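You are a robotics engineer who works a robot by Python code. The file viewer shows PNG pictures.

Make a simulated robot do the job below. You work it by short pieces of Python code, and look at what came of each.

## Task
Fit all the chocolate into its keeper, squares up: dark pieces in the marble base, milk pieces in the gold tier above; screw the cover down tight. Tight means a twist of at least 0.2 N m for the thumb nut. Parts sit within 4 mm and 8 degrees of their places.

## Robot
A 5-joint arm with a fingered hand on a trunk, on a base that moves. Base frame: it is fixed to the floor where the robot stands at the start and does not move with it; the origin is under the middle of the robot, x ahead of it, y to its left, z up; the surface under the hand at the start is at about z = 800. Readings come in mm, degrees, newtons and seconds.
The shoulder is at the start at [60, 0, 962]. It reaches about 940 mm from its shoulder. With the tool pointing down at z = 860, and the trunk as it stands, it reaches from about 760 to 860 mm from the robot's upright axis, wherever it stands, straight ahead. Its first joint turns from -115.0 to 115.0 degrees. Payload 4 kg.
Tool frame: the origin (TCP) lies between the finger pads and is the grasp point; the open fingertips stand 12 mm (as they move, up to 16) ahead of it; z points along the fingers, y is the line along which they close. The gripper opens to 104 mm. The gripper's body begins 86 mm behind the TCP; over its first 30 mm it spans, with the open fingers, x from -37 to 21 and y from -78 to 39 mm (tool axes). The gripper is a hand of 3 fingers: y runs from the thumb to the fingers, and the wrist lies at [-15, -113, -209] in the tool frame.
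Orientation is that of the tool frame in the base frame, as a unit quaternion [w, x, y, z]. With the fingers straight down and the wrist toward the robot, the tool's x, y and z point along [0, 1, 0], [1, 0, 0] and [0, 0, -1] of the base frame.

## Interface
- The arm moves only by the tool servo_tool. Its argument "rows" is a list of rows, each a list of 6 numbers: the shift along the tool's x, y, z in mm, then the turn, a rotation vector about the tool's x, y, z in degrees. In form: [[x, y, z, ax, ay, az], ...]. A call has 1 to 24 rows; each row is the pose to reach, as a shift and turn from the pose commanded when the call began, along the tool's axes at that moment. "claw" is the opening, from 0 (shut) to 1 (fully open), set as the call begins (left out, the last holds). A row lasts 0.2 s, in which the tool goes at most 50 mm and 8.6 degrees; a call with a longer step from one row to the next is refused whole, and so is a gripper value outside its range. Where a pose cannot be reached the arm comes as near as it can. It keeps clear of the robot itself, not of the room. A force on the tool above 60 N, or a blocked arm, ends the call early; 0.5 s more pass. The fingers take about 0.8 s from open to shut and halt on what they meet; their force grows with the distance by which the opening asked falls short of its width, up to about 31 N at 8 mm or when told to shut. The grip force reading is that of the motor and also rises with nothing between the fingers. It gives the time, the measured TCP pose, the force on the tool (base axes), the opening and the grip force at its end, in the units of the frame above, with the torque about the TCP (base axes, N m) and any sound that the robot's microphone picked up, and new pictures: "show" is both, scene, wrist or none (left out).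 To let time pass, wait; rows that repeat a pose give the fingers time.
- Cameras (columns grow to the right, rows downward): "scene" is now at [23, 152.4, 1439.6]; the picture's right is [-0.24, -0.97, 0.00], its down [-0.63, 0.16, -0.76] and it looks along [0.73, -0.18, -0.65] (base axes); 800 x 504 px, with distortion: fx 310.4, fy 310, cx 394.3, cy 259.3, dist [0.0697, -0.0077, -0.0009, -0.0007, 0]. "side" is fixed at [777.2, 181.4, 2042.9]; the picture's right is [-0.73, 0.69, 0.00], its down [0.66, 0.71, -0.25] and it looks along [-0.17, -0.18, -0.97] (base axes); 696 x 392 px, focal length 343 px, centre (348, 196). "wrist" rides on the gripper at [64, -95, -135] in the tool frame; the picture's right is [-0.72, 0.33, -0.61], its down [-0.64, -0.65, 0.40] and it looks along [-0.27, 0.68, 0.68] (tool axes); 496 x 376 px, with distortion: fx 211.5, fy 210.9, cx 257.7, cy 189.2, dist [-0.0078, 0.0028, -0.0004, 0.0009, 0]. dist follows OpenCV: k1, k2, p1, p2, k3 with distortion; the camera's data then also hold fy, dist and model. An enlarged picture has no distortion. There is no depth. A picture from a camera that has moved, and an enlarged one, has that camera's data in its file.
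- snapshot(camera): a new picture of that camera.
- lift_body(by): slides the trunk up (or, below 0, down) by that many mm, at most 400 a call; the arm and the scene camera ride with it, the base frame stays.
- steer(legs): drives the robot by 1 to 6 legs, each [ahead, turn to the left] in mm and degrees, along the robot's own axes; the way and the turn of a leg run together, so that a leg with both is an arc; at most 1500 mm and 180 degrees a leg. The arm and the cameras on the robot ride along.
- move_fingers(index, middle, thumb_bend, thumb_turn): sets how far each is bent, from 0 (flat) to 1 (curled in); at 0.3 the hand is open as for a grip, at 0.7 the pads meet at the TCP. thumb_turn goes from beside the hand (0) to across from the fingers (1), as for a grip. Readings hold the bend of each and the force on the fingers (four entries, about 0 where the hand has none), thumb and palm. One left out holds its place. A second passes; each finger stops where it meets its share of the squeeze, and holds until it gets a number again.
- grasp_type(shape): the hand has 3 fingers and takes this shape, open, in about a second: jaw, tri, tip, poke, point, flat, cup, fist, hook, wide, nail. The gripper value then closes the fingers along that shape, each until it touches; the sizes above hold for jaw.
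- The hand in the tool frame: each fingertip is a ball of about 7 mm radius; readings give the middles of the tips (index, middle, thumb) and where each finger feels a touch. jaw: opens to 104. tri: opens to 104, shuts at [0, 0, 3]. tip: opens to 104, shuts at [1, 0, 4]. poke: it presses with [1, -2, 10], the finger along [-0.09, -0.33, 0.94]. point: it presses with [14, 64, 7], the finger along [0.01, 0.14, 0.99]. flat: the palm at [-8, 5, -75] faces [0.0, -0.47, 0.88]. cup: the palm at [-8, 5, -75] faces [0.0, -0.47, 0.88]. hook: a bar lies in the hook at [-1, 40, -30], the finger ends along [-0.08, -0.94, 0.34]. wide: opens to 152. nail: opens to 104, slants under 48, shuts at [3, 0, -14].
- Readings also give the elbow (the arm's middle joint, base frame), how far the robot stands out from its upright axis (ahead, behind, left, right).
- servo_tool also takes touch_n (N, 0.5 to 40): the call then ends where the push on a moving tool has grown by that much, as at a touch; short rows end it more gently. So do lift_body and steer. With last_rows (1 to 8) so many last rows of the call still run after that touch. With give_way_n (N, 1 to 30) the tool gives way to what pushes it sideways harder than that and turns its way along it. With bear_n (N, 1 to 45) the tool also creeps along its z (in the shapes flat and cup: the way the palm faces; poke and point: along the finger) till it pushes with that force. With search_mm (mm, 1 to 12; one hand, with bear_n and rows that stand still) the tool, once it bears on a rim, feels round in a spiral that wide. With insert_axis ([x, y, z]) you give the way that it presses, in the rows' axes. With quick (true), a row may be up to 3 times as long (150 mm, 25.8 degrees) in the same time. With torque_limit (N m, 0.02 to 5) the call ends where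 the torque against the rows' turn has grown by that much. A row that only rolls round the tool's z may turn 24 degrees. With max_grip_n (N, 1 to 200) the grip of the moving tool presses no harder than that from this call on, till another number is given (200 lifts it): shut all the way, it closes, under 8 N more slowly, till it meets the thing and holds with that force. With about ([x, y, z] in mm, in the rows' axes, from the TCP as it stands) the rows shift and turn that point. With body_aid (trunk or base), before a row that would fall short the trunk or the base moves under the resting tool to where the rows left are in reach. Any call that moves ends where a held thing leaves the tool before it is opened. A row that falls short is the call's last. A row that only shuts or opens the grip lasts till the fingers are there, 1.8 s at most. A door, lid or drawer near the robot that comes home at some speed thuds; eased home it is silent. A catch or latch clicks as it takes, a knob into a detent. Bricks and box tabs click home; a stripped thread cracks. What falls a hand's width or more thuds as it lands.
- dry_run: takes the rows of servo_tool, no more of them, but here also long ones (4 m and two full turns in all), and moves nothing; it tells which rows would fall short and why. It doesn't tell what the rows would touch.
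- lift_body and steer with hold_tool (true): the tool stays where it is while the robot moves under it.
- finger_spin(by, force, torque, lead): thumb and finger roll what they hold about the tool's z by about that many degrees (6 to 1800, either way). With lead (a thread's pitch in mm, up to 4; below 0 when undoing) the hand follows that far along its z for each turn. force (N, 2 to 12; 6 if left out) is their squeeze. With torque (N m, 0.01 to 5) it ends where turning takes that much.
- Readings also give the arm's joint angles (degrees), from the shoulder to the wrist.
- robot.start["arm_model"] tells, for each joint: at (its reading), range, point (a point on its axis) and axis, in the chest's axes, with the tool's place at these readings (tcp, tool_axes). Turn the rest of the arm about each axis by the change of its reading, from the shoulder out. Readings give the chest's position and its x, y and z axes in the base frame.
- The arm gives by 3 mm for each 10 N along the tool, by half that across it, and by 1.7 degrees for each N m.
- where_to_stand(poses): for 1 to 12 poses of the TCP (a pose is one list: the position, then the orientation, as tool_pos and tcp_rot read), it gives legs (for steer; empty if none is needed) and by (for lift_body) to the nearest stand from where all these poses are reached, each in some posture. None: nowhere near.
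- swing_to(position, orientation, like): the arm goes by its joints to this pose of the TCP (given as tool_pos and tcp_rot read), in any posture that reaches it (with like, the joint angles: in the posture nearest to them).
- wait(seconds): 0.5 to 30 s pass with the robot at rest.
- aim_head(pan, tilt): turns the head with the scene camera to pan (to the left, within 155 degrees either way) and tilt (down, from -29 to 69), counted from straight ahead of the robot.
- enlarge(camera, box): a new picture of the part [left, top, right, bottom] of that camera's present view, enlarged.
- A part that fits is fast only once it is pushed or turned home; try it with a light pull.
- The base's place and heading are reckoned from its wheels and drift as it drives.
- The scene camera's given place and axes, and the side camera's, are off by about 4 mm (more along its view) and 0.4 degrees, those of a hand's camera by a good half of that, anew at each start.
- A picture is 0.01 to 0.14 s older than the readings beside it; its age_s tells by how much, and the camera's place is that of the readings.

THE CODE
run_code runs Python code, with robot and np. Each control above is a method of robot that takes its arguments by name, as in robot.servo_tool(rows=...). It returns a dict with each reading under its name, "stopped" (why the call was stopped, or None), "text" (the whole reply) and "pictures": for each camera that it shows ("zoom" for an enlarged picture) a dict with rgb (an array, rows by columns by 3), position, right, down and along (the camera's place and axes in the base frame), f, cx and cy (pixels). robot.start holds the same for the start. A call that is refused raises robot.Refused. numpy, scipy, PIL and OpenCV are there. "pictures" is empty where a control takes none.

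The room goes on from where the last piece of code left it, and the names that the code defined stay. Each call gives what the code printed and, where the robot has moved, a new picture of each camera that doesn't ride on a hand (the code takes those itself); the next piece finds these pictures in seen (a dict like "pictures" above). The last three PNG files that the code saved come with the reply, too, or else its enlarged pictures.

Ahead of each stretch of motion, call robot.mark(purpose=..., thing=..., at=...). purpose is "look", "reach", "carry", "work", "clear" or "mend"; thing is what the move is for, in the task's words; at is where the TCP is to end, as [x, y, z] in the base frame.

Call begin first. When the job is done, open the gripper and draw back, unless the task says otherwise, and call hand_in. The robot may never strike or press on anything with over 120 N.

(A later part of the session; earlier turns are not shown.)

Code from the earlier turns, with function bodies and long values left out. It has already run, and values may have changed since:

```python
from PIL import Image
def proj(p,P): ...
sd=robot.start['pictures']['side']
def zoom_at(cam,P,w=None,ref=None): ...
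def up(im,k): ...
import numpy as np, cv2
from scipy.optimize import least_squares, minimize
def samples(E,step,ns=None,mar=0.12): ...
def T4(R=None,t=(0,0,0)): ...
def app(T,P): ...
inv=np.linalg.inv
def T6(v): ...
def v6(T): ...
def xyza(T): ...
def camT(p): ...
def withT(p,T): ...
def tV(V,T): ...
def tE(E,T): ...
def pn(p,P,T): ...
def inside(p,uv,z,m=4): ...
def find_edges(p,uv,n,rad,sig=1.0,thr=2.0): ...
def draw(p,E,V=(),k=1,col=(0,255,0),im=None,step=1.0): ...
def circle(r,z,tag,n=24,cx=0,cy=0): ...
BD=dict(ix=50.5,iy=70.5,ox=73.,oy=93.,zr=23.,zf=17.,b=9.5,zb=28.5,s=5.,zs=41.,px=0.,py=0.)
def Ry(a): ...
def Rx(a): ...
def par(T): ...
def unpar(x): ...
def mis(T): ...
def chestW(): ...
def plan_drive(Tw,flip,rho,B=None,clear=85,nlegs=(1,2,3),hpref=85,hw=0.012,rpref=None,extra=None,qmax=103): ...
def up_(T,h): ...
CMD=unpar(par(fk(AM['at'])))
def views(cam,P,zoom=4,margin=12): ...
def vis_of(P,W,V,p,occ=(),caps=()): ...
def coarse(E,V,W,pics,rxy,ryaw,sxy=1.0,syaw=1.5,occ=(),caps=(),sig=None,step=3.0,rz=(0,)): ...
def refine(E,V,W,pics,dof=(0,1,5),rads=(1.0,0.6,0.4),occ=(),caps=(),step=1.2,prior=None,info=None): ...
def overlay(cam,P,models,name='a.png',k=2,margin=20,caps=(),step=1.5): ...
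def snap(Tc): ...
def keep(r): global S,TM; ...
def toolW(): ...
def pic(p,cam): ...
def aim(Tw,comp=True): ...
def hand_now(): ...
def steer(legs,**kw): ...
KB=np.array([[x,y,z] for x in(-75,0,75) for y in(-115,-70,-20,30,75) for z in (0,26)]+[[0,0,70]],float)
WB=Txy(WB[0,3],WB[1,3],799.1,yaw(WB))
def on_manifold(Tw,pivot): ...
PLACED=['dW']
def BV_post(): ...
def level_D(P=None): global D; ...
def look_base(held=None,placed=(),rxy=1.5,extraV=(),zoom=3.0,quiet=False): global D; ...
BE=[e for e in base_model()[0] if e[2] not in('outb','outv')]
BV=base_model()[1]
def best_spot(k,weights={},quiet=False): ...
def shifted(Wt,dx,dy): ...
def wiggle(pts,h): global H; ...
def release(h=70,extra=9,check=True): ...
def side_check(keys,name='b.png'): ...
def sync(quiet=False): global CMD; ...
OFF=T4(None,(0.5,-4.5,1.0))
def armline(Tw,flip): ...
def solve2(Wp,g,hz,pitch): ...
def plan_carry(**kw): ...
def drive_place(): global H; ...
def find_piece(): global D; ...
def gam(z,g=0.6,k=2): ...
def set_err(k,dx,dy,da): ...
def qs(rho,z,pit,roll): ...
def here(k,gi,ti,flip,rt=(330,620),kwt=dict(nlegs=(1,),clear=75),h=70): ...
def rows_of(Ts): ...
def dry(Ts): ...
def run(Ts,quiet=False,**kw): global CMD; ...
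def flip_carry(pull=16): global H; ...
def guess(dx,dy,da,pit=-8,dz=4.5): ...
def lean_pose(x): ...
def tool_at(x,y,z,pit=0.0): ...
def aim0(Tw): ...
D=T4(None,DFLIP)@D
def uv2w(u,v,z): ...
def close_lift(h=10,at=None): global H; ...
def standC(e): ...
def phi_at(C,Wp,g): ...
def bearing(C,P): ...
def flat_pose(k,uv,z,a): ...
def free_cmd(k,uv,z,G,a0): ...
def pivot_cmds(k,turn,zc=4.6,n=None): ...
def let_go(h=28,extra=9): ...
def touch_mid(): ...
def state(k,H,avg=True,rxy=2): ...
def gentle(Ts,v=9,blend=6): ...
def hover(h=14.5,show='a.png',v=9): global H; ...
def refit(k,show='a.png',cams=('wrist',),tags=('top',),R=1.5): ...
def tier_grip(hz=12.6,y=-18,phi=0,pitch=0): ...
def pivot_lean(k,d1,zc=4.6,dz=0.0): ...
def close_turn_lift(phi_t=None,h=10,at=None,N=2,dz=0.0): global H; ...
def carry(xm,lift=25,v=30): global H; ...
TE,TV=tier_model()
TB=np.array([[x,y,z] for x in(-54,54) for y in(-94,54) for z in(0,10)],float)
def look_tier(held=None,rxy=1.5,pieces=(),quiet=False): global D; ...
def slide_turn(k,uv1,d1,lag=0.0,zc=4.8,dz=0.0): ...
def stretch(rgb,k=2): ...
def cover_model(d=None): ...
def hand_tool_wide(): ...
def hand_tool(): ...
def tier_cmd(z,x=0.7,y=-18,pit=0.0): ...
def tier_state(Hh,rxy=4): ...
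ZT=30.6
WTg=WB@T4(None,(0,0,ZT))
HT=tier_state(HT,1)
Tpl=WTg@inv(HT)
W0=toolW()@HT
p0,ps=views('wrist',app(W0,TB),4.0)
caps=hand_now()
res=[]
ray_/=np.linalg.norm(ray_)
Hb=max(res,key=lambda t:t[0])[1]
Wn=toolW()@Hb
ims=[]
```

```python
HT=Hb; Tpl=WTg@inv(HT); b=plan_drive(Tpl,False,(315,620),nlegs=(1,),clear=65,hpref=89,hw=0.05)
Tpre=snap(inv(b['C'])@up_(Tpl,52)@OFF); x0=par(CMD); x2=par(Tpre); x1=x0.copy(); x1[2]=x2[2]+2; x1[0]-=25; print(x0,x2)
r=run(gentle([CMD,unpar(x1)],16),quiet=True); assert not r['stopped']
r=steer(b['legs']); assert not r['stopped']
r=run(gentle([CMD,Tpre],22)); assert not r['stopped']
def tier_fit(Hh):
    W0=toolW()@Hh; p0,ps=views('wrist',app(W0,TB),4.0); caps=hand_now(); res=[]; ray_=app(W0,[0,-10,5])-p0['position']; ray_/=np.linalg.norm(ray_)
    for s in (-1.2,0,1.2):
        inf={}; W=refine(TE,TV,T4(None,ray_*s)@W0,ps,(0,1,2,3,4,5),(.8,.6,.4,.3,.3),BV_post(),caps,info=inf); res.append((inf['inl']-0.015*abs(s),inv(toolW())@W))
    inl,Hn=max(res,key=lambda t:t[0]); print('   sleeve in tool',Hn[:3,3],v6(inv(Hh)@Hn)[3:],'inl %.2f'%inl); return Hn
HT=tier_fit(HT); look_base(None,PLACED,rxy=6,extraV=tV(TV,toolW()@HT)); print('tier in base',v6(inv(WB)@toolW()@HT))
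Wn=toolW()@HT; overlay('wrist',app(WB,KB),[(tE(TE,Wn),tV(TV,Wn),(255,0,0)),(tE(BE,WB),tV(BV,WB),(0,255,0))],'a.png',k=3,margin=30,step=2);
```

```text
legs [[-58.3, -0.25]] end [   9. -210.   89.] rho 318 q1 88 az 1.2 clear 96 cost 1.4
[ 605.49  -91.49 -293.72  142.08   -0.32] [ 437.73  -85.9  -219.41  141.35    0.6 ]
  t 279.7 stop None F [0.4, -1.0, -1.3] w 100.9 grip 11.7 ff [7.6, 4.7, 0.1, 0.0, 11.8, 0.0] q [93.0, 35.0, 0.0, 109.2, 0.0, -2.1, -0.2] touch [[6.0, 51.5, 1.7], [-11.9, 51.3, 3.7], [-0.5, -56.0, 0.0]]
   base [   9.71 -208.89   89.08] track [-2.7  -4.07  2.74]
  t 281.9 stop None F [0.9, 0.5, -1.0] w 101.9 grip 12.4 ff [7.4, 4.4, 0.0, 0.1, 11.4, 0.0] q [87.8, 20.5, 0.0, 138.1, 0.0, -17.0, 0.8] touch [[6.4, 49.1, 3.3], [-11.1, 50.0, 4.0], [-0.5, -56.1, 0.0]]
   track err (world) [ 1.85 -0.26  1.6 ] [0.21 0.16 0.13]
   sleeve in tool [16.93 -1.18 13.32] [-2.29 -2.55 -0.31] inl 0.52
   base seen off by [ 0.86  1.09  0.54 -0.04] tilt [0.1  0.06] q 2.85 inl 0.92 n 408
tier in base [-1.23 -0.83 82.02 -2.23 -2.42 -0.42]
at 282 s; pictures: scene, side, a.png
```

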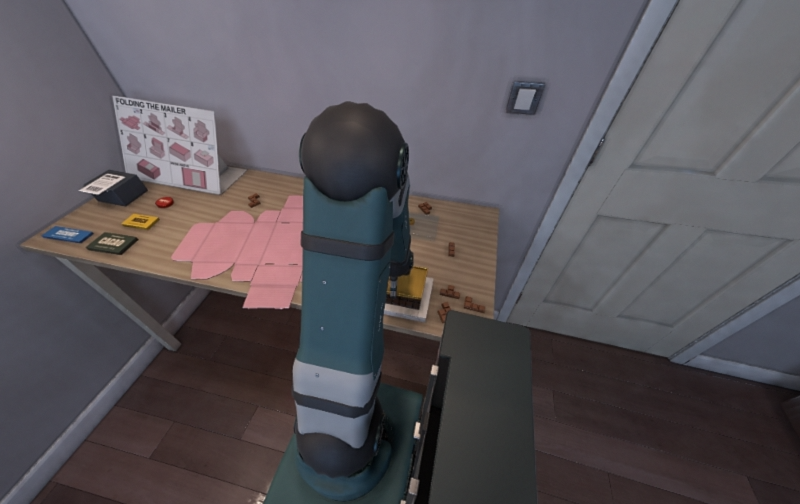

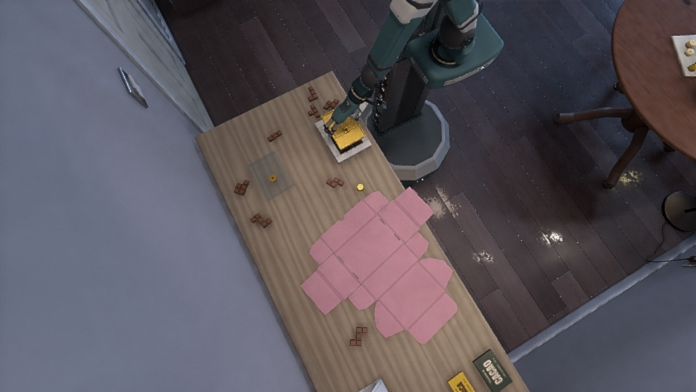

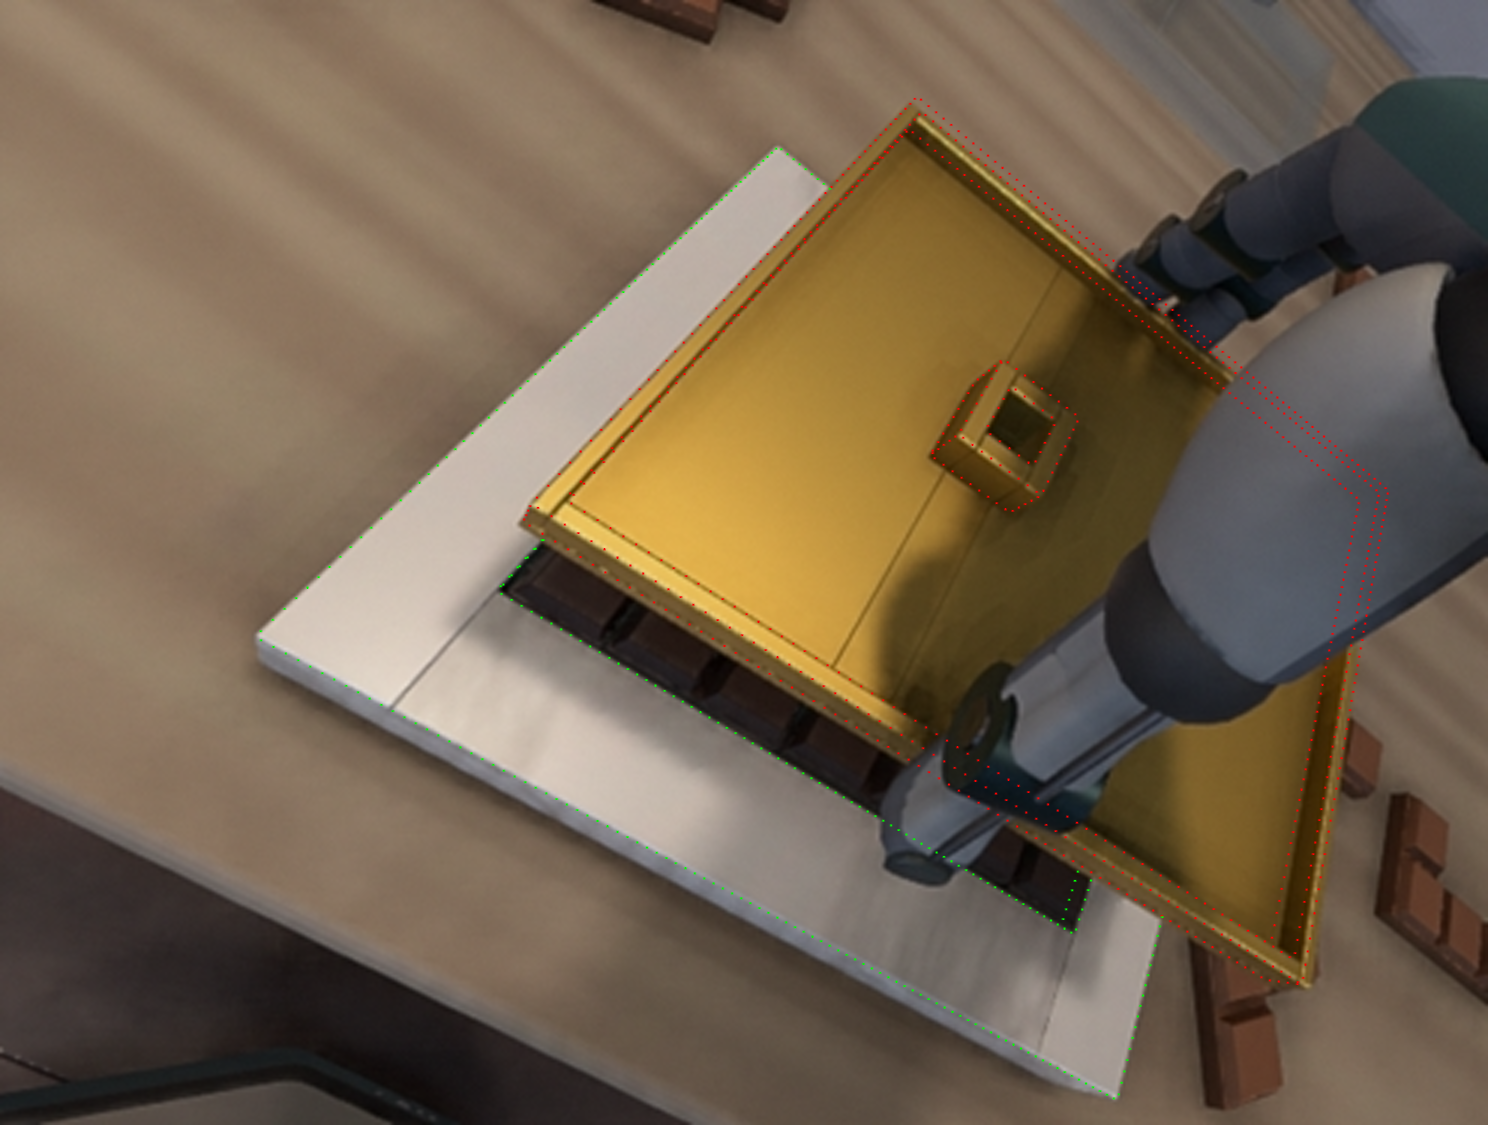

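```python
def tier_fit(Hh,wide=False):
    W0=toolW()@Hh; p0,ps=views('wrist',app(W0,TB),4.0); caps=hand_now(); res=[]; ray_=app(W0,[0,-10,5])-p0['position']; ray_/=np.linalg.norm(ray_)
    st=[(s,0,0) for s in(-1.2,0,1.2)]+([(s,a,b_) for s in(-1.2,1.2) for a in(-2,0,2) for b_ in(2.5,5)] if wide else [])
    for s,a,b_ in st:
        inf={}; W=T4(None,ray_*s)@W0@T4(None,(-53,-18,5))@T4(Rx(a)@Ry(b_))@T4(None,(53,18,-5))
        W=refine(TE,TV,W,ps,(0,1,2,3,4,5),(1.0,.6,.4,.3,.3),BV_post(),caps,info=inf); res.append((inf['inl'],inv(toolW())@W))
    res.sort(key=lambda t:-t[0])
    for inl,Hn in res[:4 if wide else 1]: print('   sleeve in tool',Hn[:3,3],'in base',v6(inv(WB)@toolW()@Hn),'inl %.2f'%inl)
    return res[0][1]
HT=tier_fit(HT,True); print(S['fingertips'])
Wn=toolW()@HT; overlay('wrist',app(Wn,TB),[(tE(TE,Wn),tV(TV,Wn),(255,0,0))],'a.png',k=3,margin=5,step=2);
```

```text
sleeve in tool [17.25 -2.01 18.51] in base [-1.92 -0.46 76.81 -1.66  2.35 -0.19] inl 0.55
   sleeve in tool [16.86 -1.61 12.56] in base [-1.68 -0.91 82.78 -2.79 -2.27 -0.45] inl 0.54
   sleeve in tool [16.94 -1.13 13.39] in base [-1.18 -0.83 81.95 -2.29 -2.52 -0.43] inl 0.53
   sleeve in tool [16.94 -2.76 12.71] in base [-2.82 -0.81 82.59 -1.78  0.11 -0.22] inl 0.53
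[[5.6, 54.7, 4.1], [-11.9, 55.3, 4.2], [0.5, -62.4, 1.2]]
at 282 s; pictures: a.png
```

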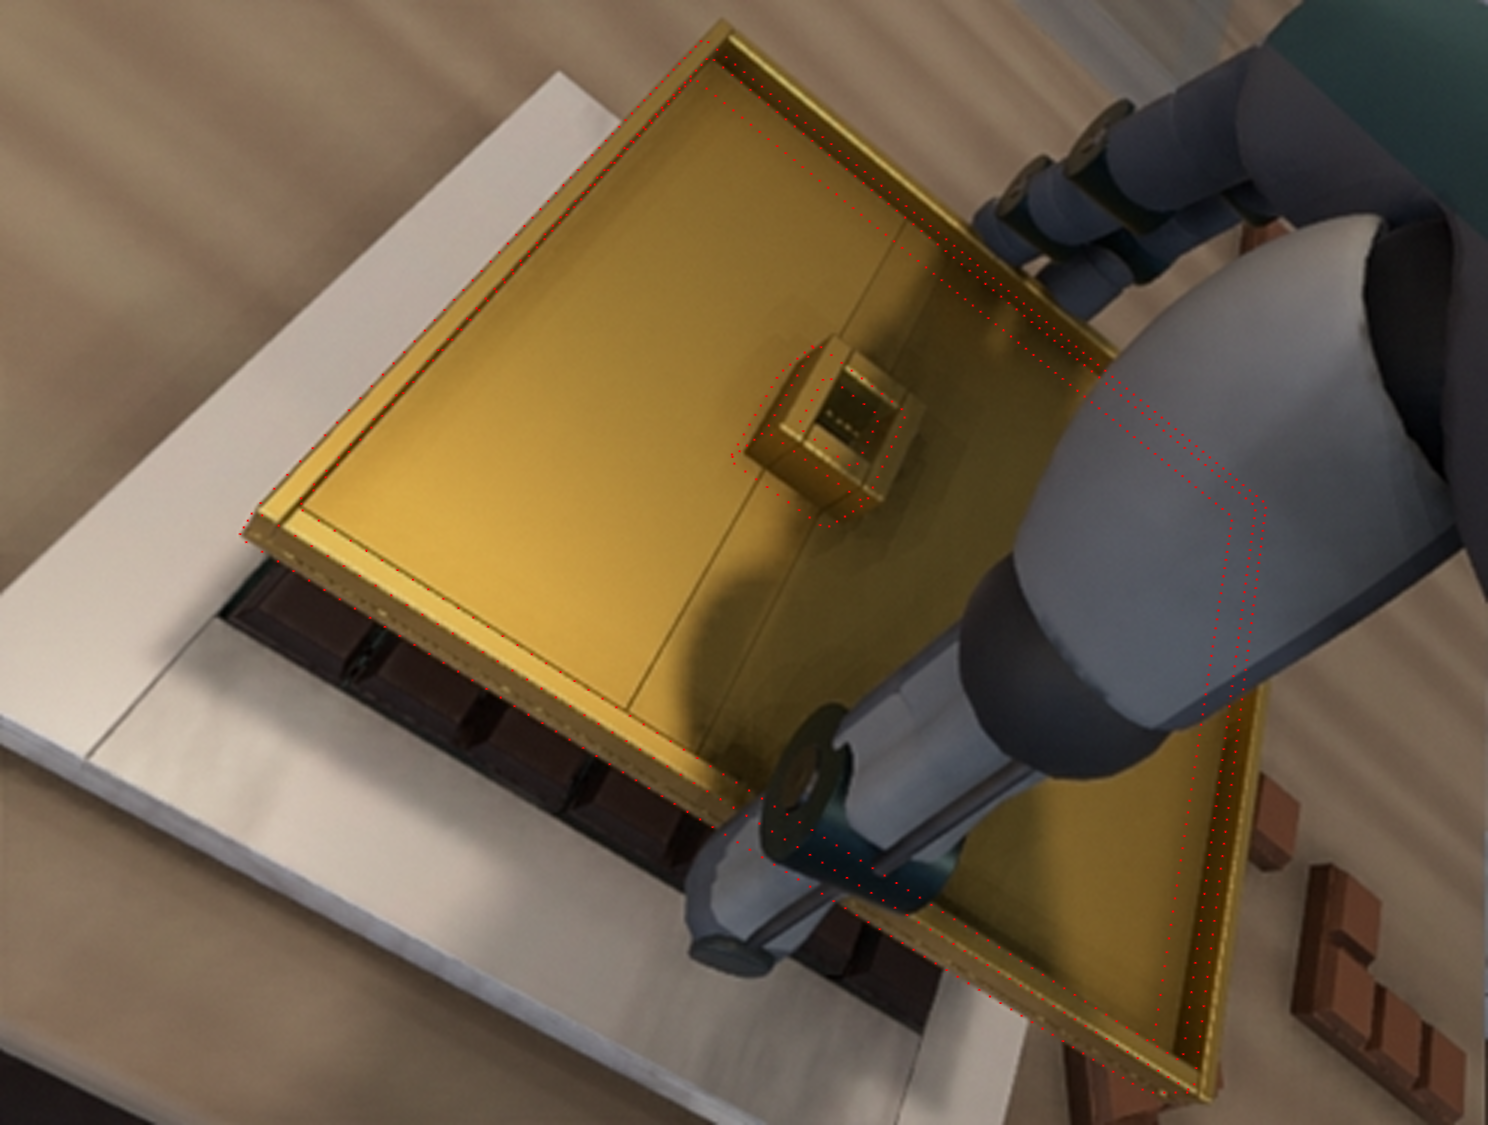

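```python
def edge_score(E,V,W,ps,occ=(),caps=(),tol=0.35):
    sc=[]
    for e in E:
        P,T,G,_=samples([e],1.0)
        if len(P)<3: continue
        v=vis_of(P,W,V,ps[0],occ,caps); good=0; tot=0
        if v.sum()<3: continue
        for p in ps:
            uv,n,z=pn(p,app(W,P[v]),T[v]@W[:3,:3].T); ins=inside(p,uv,z,6)
            if ins.sum()<3: continue
            ppm=p['f']/np.median(z[ins]); off,g_,ok=find_edges(p,uv[ins],n[ins],max(1.5,round(0.8*ppm*2)/2),0.7,1.5)
            good+=(ok&(np.abs(off)<tol*ppm)).sum(); tot+=ins.sum()
        if tot>=3: sc.append((good/tot,min(tot,25)))
    sc=np.array(sc); return (sc[:,0]*sc[:,1]).sum()/sc[:,1].sum()
def tier_fit(Hh,wide=False):
    W0=toolW()@Hh; p0,ps=views('wrist',app(W0,TB),4.0); caps=hand_now(); res=[]; ray_=app(W0,[0,-10,5])-p0['position']; ray_/=np.linalg.norm(ray_)
    st=[(s,0,b_) for s in(-1.0,0,1.0) for b_ in ((-1,0,1) if wide else (0,))]
    for s,a,b_ in st:
        W=T4(None,ray_*s)@W0@T4(None,(-53,-18,5))@T4(Rx(a)@Ry(b_))@T4(None,(53,18,-5))
        W=refine(TE,TV,W,ps,(0,1,2,3,4,5),(1.0,.6,.4,.3,.3),BV_post(),caps,step=1.6); res.append((edge_score(TE,TV,W,ps,BV_post(),caps),inv(toolW())@W))
    res.sort(key=lambda t:-t[0])
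    for inl,Hn in res[:4 if wide else 1]: print('   sleeve in tool',Hn[:3,3],'in base',v6(inv(WB)@toolW()@Hn),'score %.2f'%inl)
    return res[0][1]
HT=inv(toolW())@WB@T6(np.array([-2.82,-0.81,82.59,-1.78,0.11,-0.22])); HT=tier_fit(HT,True)
Wn=toolW()@HT; overlay('wrist',app(Wn,TB),[(tE(TE,Wn),tV(TV,Wn),(255,0,0))],'a.png',k=3,margin=5,step=2);
```

```text
sleeve in tool [16.95 -2.78 12.71] in base [-2.85 -0.81 82.6  -1.76  0.12 -0.21] score 0.93
   sleeve in tool [16.94 -2.78 12.71] in base [-2.84 -0.81 82.59 -1.77  0.11 -0.22] score 0.93
   sleeve in tool [16.95 -2.79 12.7 ] in base [-2.85 -0.81 82.6  -1.76  0.13 -0.21] score 0.93
   sleeve in tool [16.94 -2.78 12.71] in base [-2.84 -0.81 82.59 -1.77  0.12 -0.21] score 0.93
at 282 s; pictures: a.png
```

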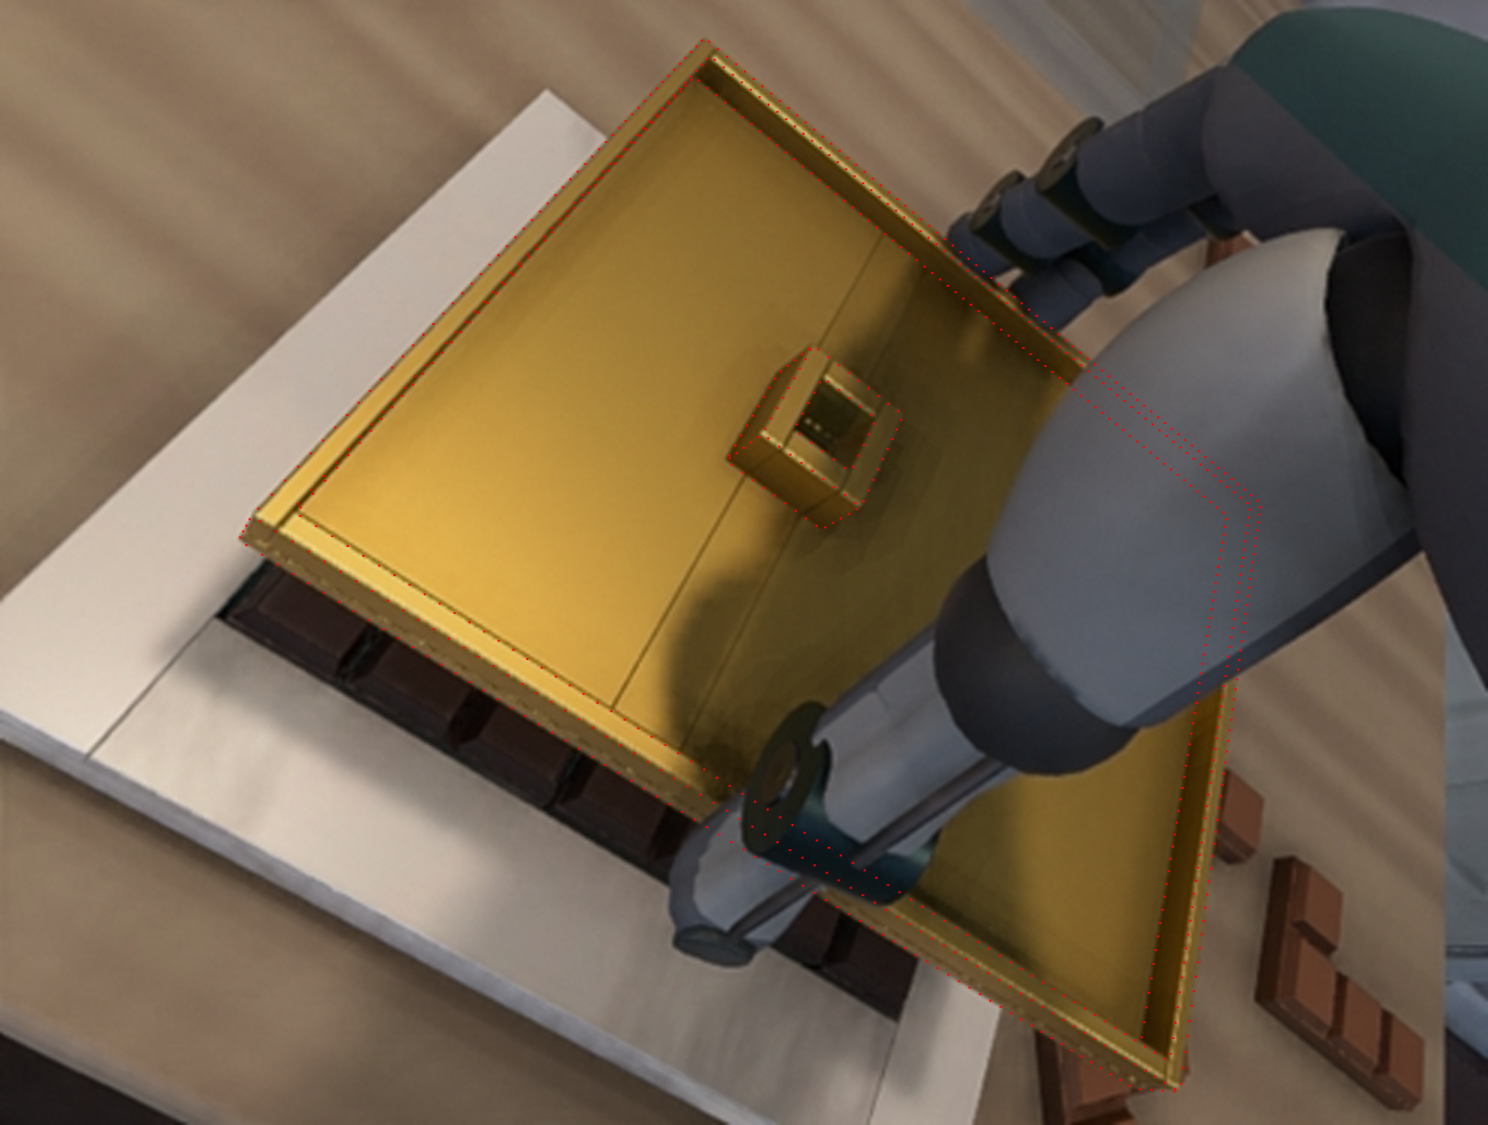

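```python
def tier_to(x,y,z):
    Wn=toolW()@HT; p=app(WB,[x,y,z]); T=T4(None,p-Wn[:3,3])@toolW(); T,a=on_manifold(T,p); return snap(aim(T))
r=run(gentle([CMD,tier_to(0,0,77),tier_to(0,0,47.5)],7,blend=3),touch_n=4)
if r['stopped']: sync()
HT=tier_fit(HT); look_base(None,PLACED,rxy=3,extraV=tV(TV,toolW()@HT)); print('tier in base',v6(inv(WB)@toolW()@HT))
Wn=toolW()@HT; z=pic(zoom_at('wrist',app(inv(D)@Wn,[0,0,12]),62),'wrist'); im=draw(z,tE(TE,Wn),tV(TV,Wn),2,(255,0,0),gam(z,0.8,2),0.8)
Image.fromarray(draw(z,tE(circle(3,70.5,'t')+circle(3,62,'t'),WB),[],2,(0,255,0),im,0.5)).save('a.png')
```

```text
t 284.0 stop None F [-0.7, 0.0, -1.4] w 101.9 grip 12.0 ff [7.3, 4.2, 0.0, 0.0, 11.4, 0.0] q [87.8, 27.4, 0.0, 137.0, 0.0, -22.9, 0.9] touch [[5.8, 50.0, 3.2], [-11.5, 50.3, 2.9], [-0.1, -56.5, -0.1]]
   track err (world) [2.51 0.1  0.85] [0.15 0.1  0.02]
   sleeve in tool [16.9  -2.84 12.88] in base [ 0.43  0.43 46.6  -1.94 -0.03 -0.13] score 0.92
   base seen off by [-2.59  0.92  1.99  0.09] tilt [-0.02 -0.18] q 1.77 inl 0.72 n 389
tier in base [ 3.36  0.01 44.59 -1.82  0.22 -0.22]
at 284 s; pictures: scene, side, a.png
```

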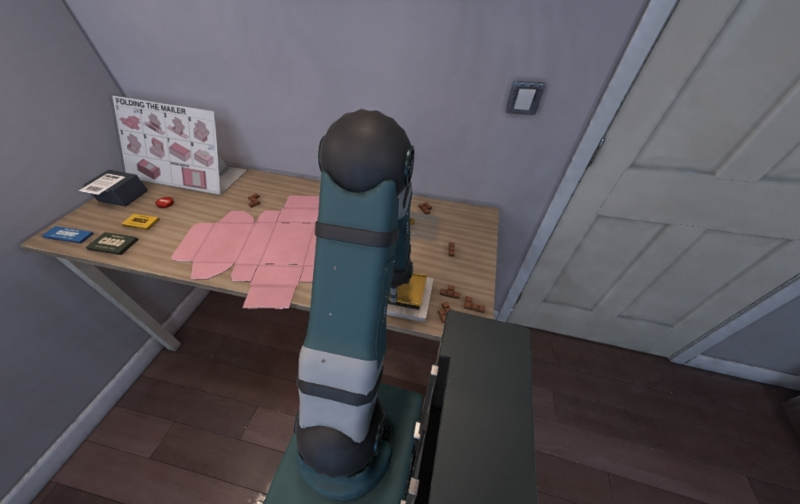

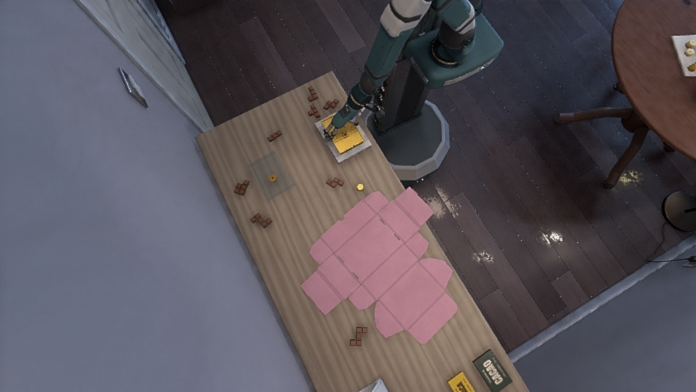

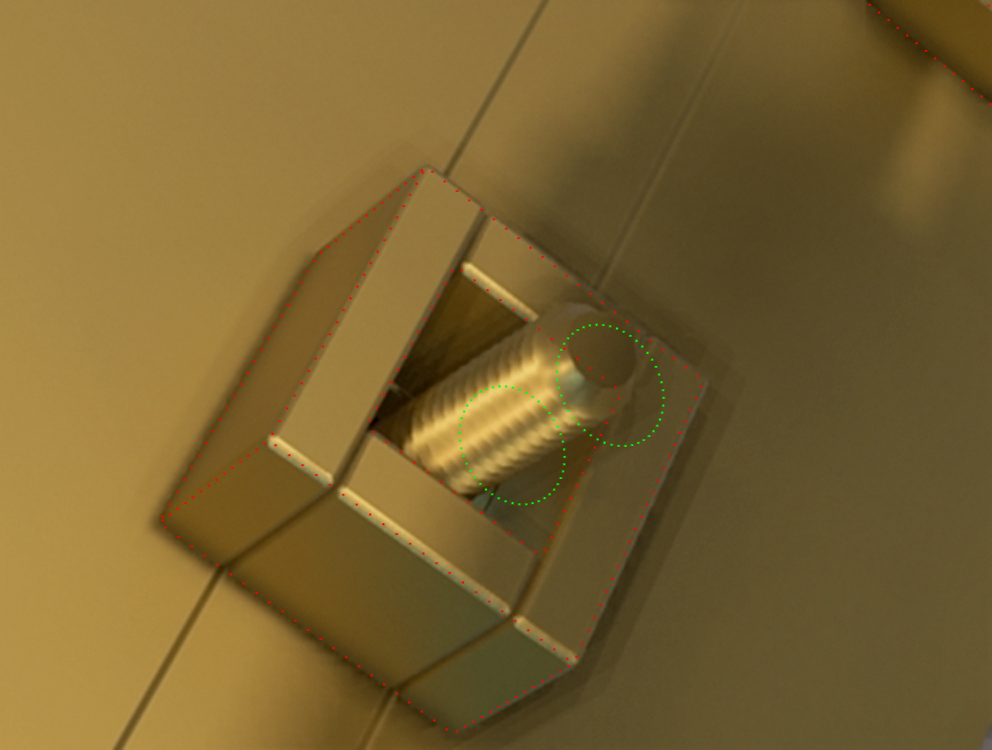

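```python
print(v6(inv(WB)@toolW()@HT)); print(D)
```

```text
[ 3.36  0.01 44.59 -1.82  0.22 -0.22]
[[ 1.   -0.    0.   -9.22]
 [ 0.    1.   -0.   -1.69]
 [-0.    0.    1.   -0.87]
 [ 0.    0.    0.    1.  ]]
at 284 s; pictures: none, as the robot has not moved
```

```python
D_bad=D.copy(); D=T4(None,[-2.59,0.92,1.99])@D; level_D()
print(v6(inv(WB)@toolW()@HT))
def circ(R,z,n=24): 
    a=np.linspace(0,2*np.pi,n+1); return np.c_[R*np.cos(a),R*np.sin(a),np.full(n+1,z)]
p0=pic(robot.snapshot(camera='wrist')['pictures']['wrist'],'wrist')
uv,_=proj(p0,app(WB,[0,0,62])); print(uv)
z=pic(robot.enlarge(camera='wrist',box=[int(uv[0]-41),int(uv[1]-31),int(uv[0]+41),int(uv[1]+31)])['pictures']['zoom'],'wrist')
im=up(z['rgb'],2.5).copy(); raw=im.copy()
import cv2
def poly(im,p,P,c,k=2.5):
    q,_=proj(p,P); cv2.polylines(im,[np.round(((q+.5)*k-.5)*16).astype(np.int32)],False,c,1,cv2.LINE_AA,4)
for zz in (55,60,65,70): poly(im,z,app(WB,circ(3,zz)),(0,255,0))
draw(z,tE(TE,toolW()@HT) if 'tE' in globals() else [],[],2.5,(255,0,0),im,1.5) if 'tE' in globals() else None
Image.fromarray(raw).save('a.png'); Image.fromarray(im).save('b.png'); Image.fromarray(up(p0['rgb'],2)).save('c.png')
```

```text
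[ 0.48  0.34 46.59 -1.85  0.03 -0.22]
[234.32 218.18]
at 284 s; pictures: a.png, b.png, c.png
```

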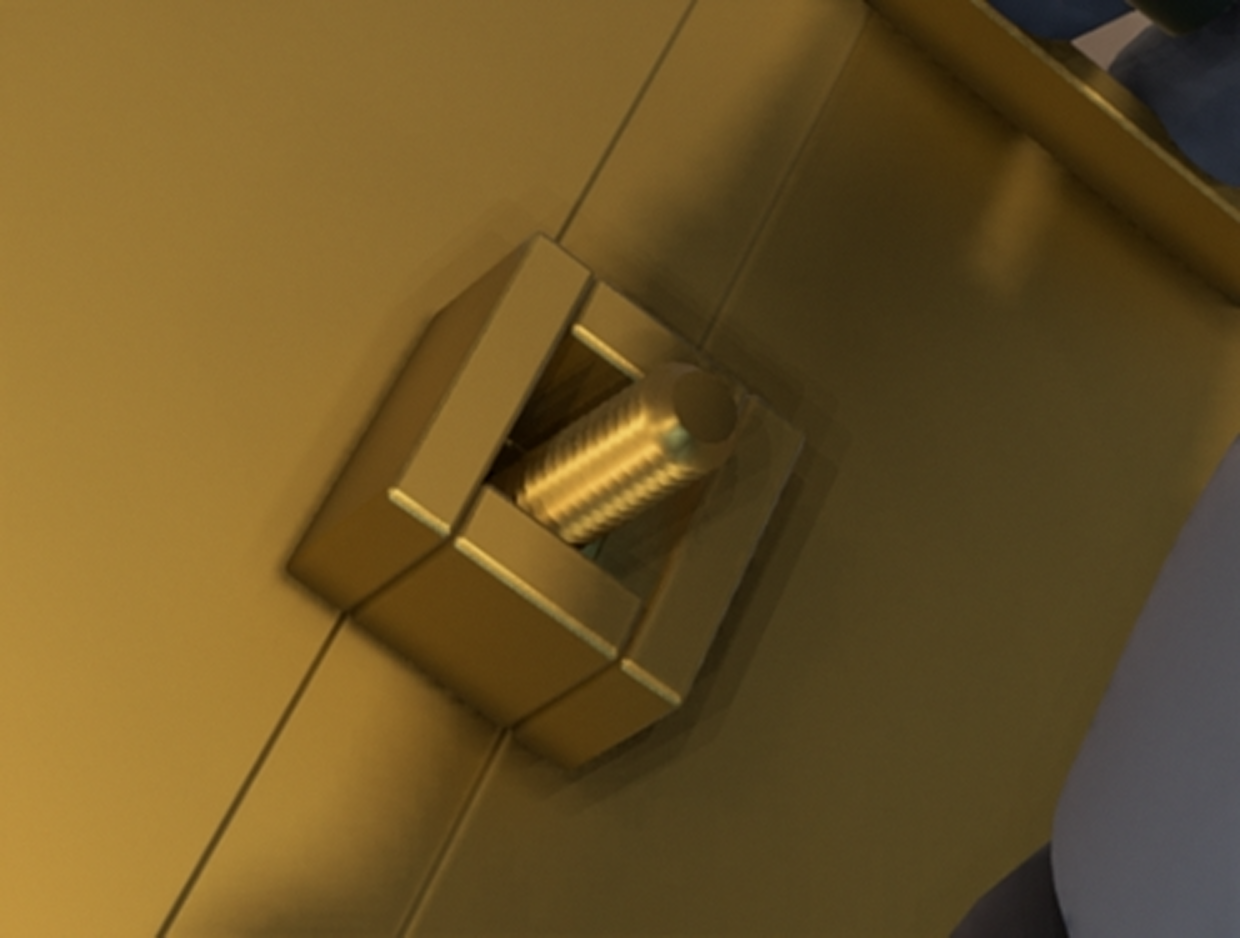

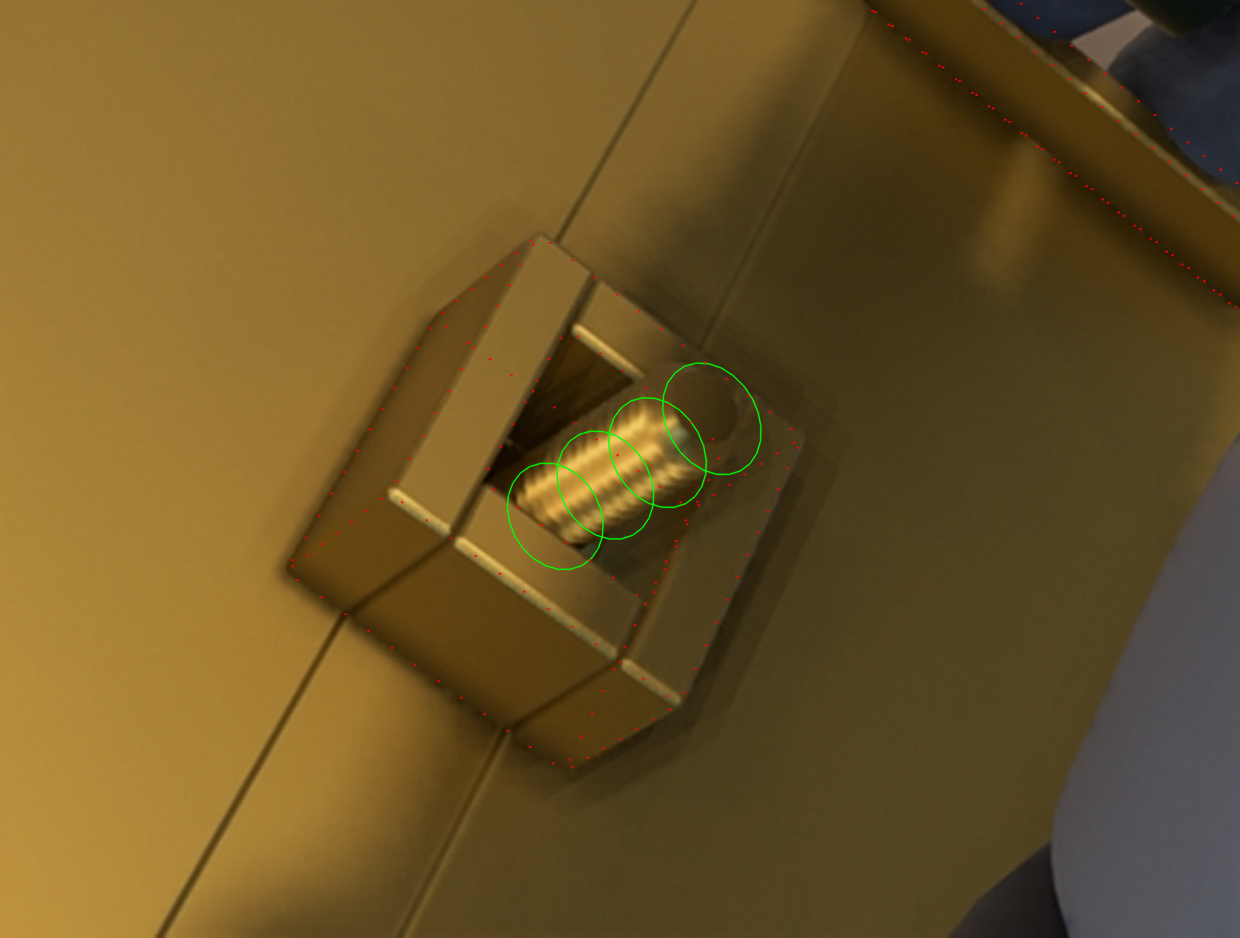

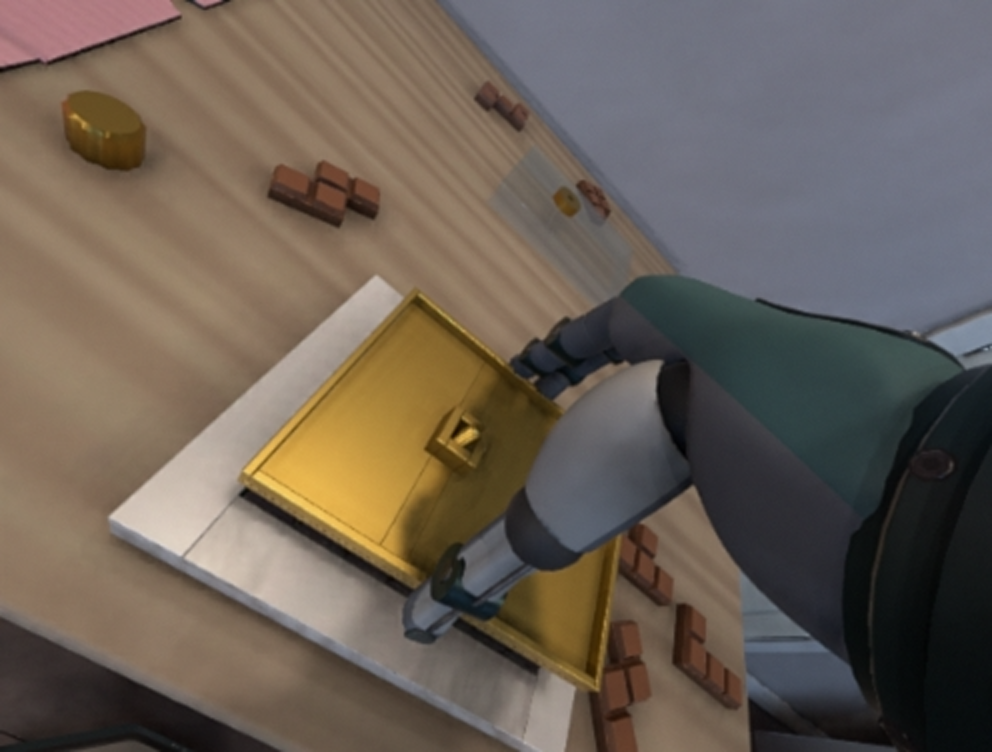

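```python
tip=np.array([705.5,406.5])/2.5-0.3
for zt in (69,70,71,72):
    s=least_squares(lambda x:proj(z,app(WB,[x[0],x[1],zt]))[0]-tip,[0,0]); print(zt,s.x)
print(BD if 'BD' in globals() else '')
zs=pic(zoom_at('side',app(WB,[0,0,60]),50,sd),'side'); im=up((255*(zs['rgb']/255.)**0.8).astype(np.uint8),1.7).copy(); Image.fromarray(im).save('a.png')
ps_=pic(robot.snapshot(camera='scene')['pictures']['scene'],'scene'); Image.fromarray(up(ps_['rgb'],1.5)).save('b.png')
zc=zoom_at('scene',app(inv(D),app(WB,[0,0,60])),70); Image.fromarray(up(zc['rgb'],1.5)).save('c.png')
```

```text
69 [1.1  0.21]
70 [0.32 0.58]
71 [-0.47  0.95]
72 [-1.25  1.33]
{'ix': 50.6, 'iy': 70.6, 'ox': 73.1, 'oy': 93.1, 'zr': 25.533704943798053, 'zf': 19.15, 'b': 9.25, 'zb': 29.3, 's': 4.8, 'zs': 43.7, 'px': 0.05549940653000607, 'py': 0.07939227467987373}
at 284 s; pictures: a.png, b.png, c.png
```

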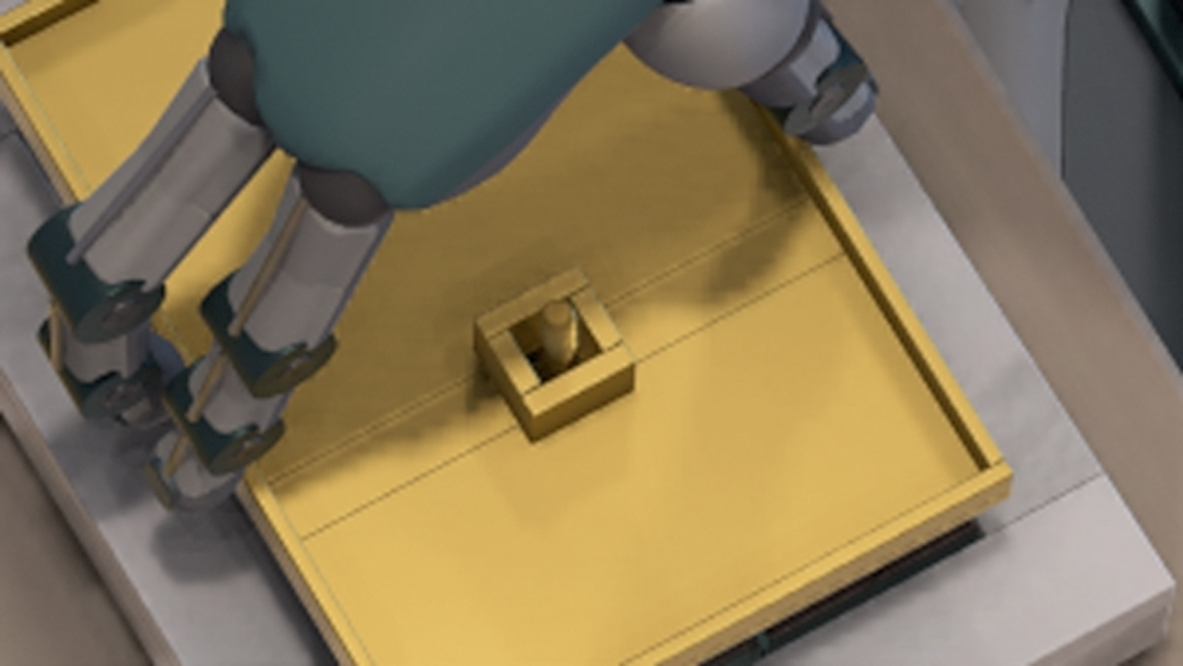

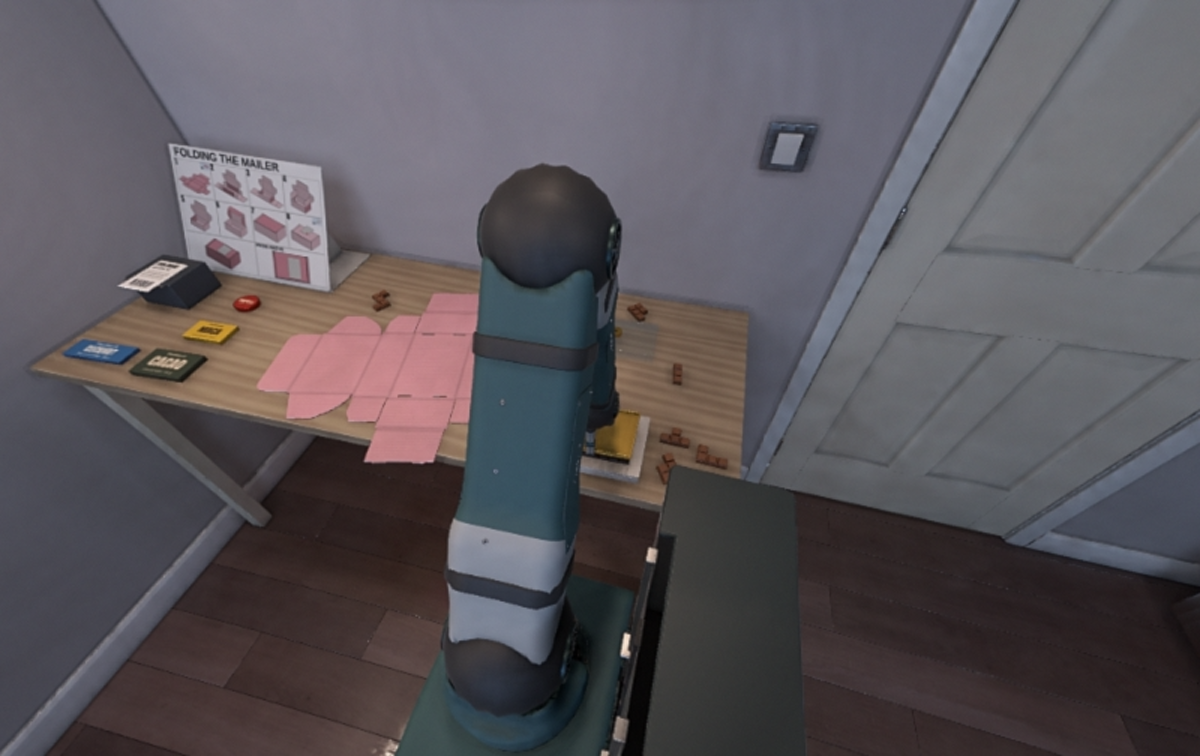

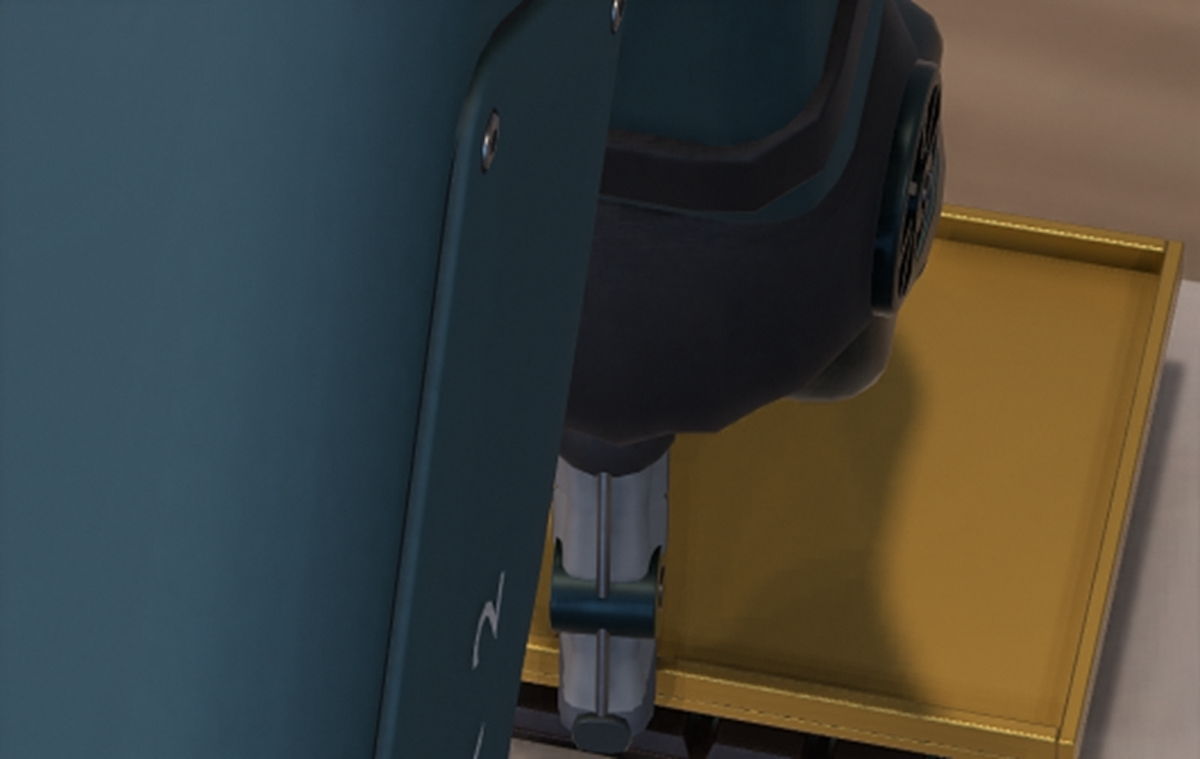

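```python
Wn=toolW()@HT
zs=pic(zoom_at('side',app(WB,[0,0,60]),116,sd),'side')
print(zs['rgb'].shape, zs['f'])
T_=toolW(); caps=hand_now()+[(app(T_,[-5,30,-60]),app(T_,[-12,-50,-150]),42)]
inf={}; W1,q=coarse(TE,TV,Wn,[zs],4,2,0.7,1.0,BV_post(),caps); W1=refine(TE,TV,W1,[zs],(0,1,5),(1.5,1,.8,.6),BV_post(),caps,info=inf); print(xyza(W1)-xyza(Wn),inf['inl'],inf['n'])
M=Wn@inv(W1); 
z2=pic(zoom_at('side',app(WB,[0,0,60]),24,sd),'side'); z2=withT(z2,M@camT(z2))
im=up((255*(z2['rgb']/255.)**0.9).astype(np.uint8),1.7).copy(); Image.fromarray(im).save('a.png')
def sq(h,zz): return np.array([[h,h,zz],[h,-h,zz],[-h,-h,zz],[-h,h,zz],[h,h,zz]])
poly(im,z2,app(Wn,sq(9.33,14.3)),(255,0,0),1.7); poly(im,z2,app(Wn,sq(5.48,14.3)),(255,0,0),1.7); poly(im,z2,app(Wn,sq(9.33,2.74)),(255,0,0),1.7)
poly(im,z2,app(WB,circ(2,70)+[.32,.58,0]),(0,255,0),1.7); poly(im,z2,app(WB,circ(2,72)+[-1.25,1.33,0]),(0,0,255),1.7)
Image.fromarray(im).save('b.png')
```

```text
(392, 696, 3) 2035.3
[-0.38 -1.03  0.04 -0.26] 0.32674571805006586 759
at 284 s; pictures: a.png, b.png
```

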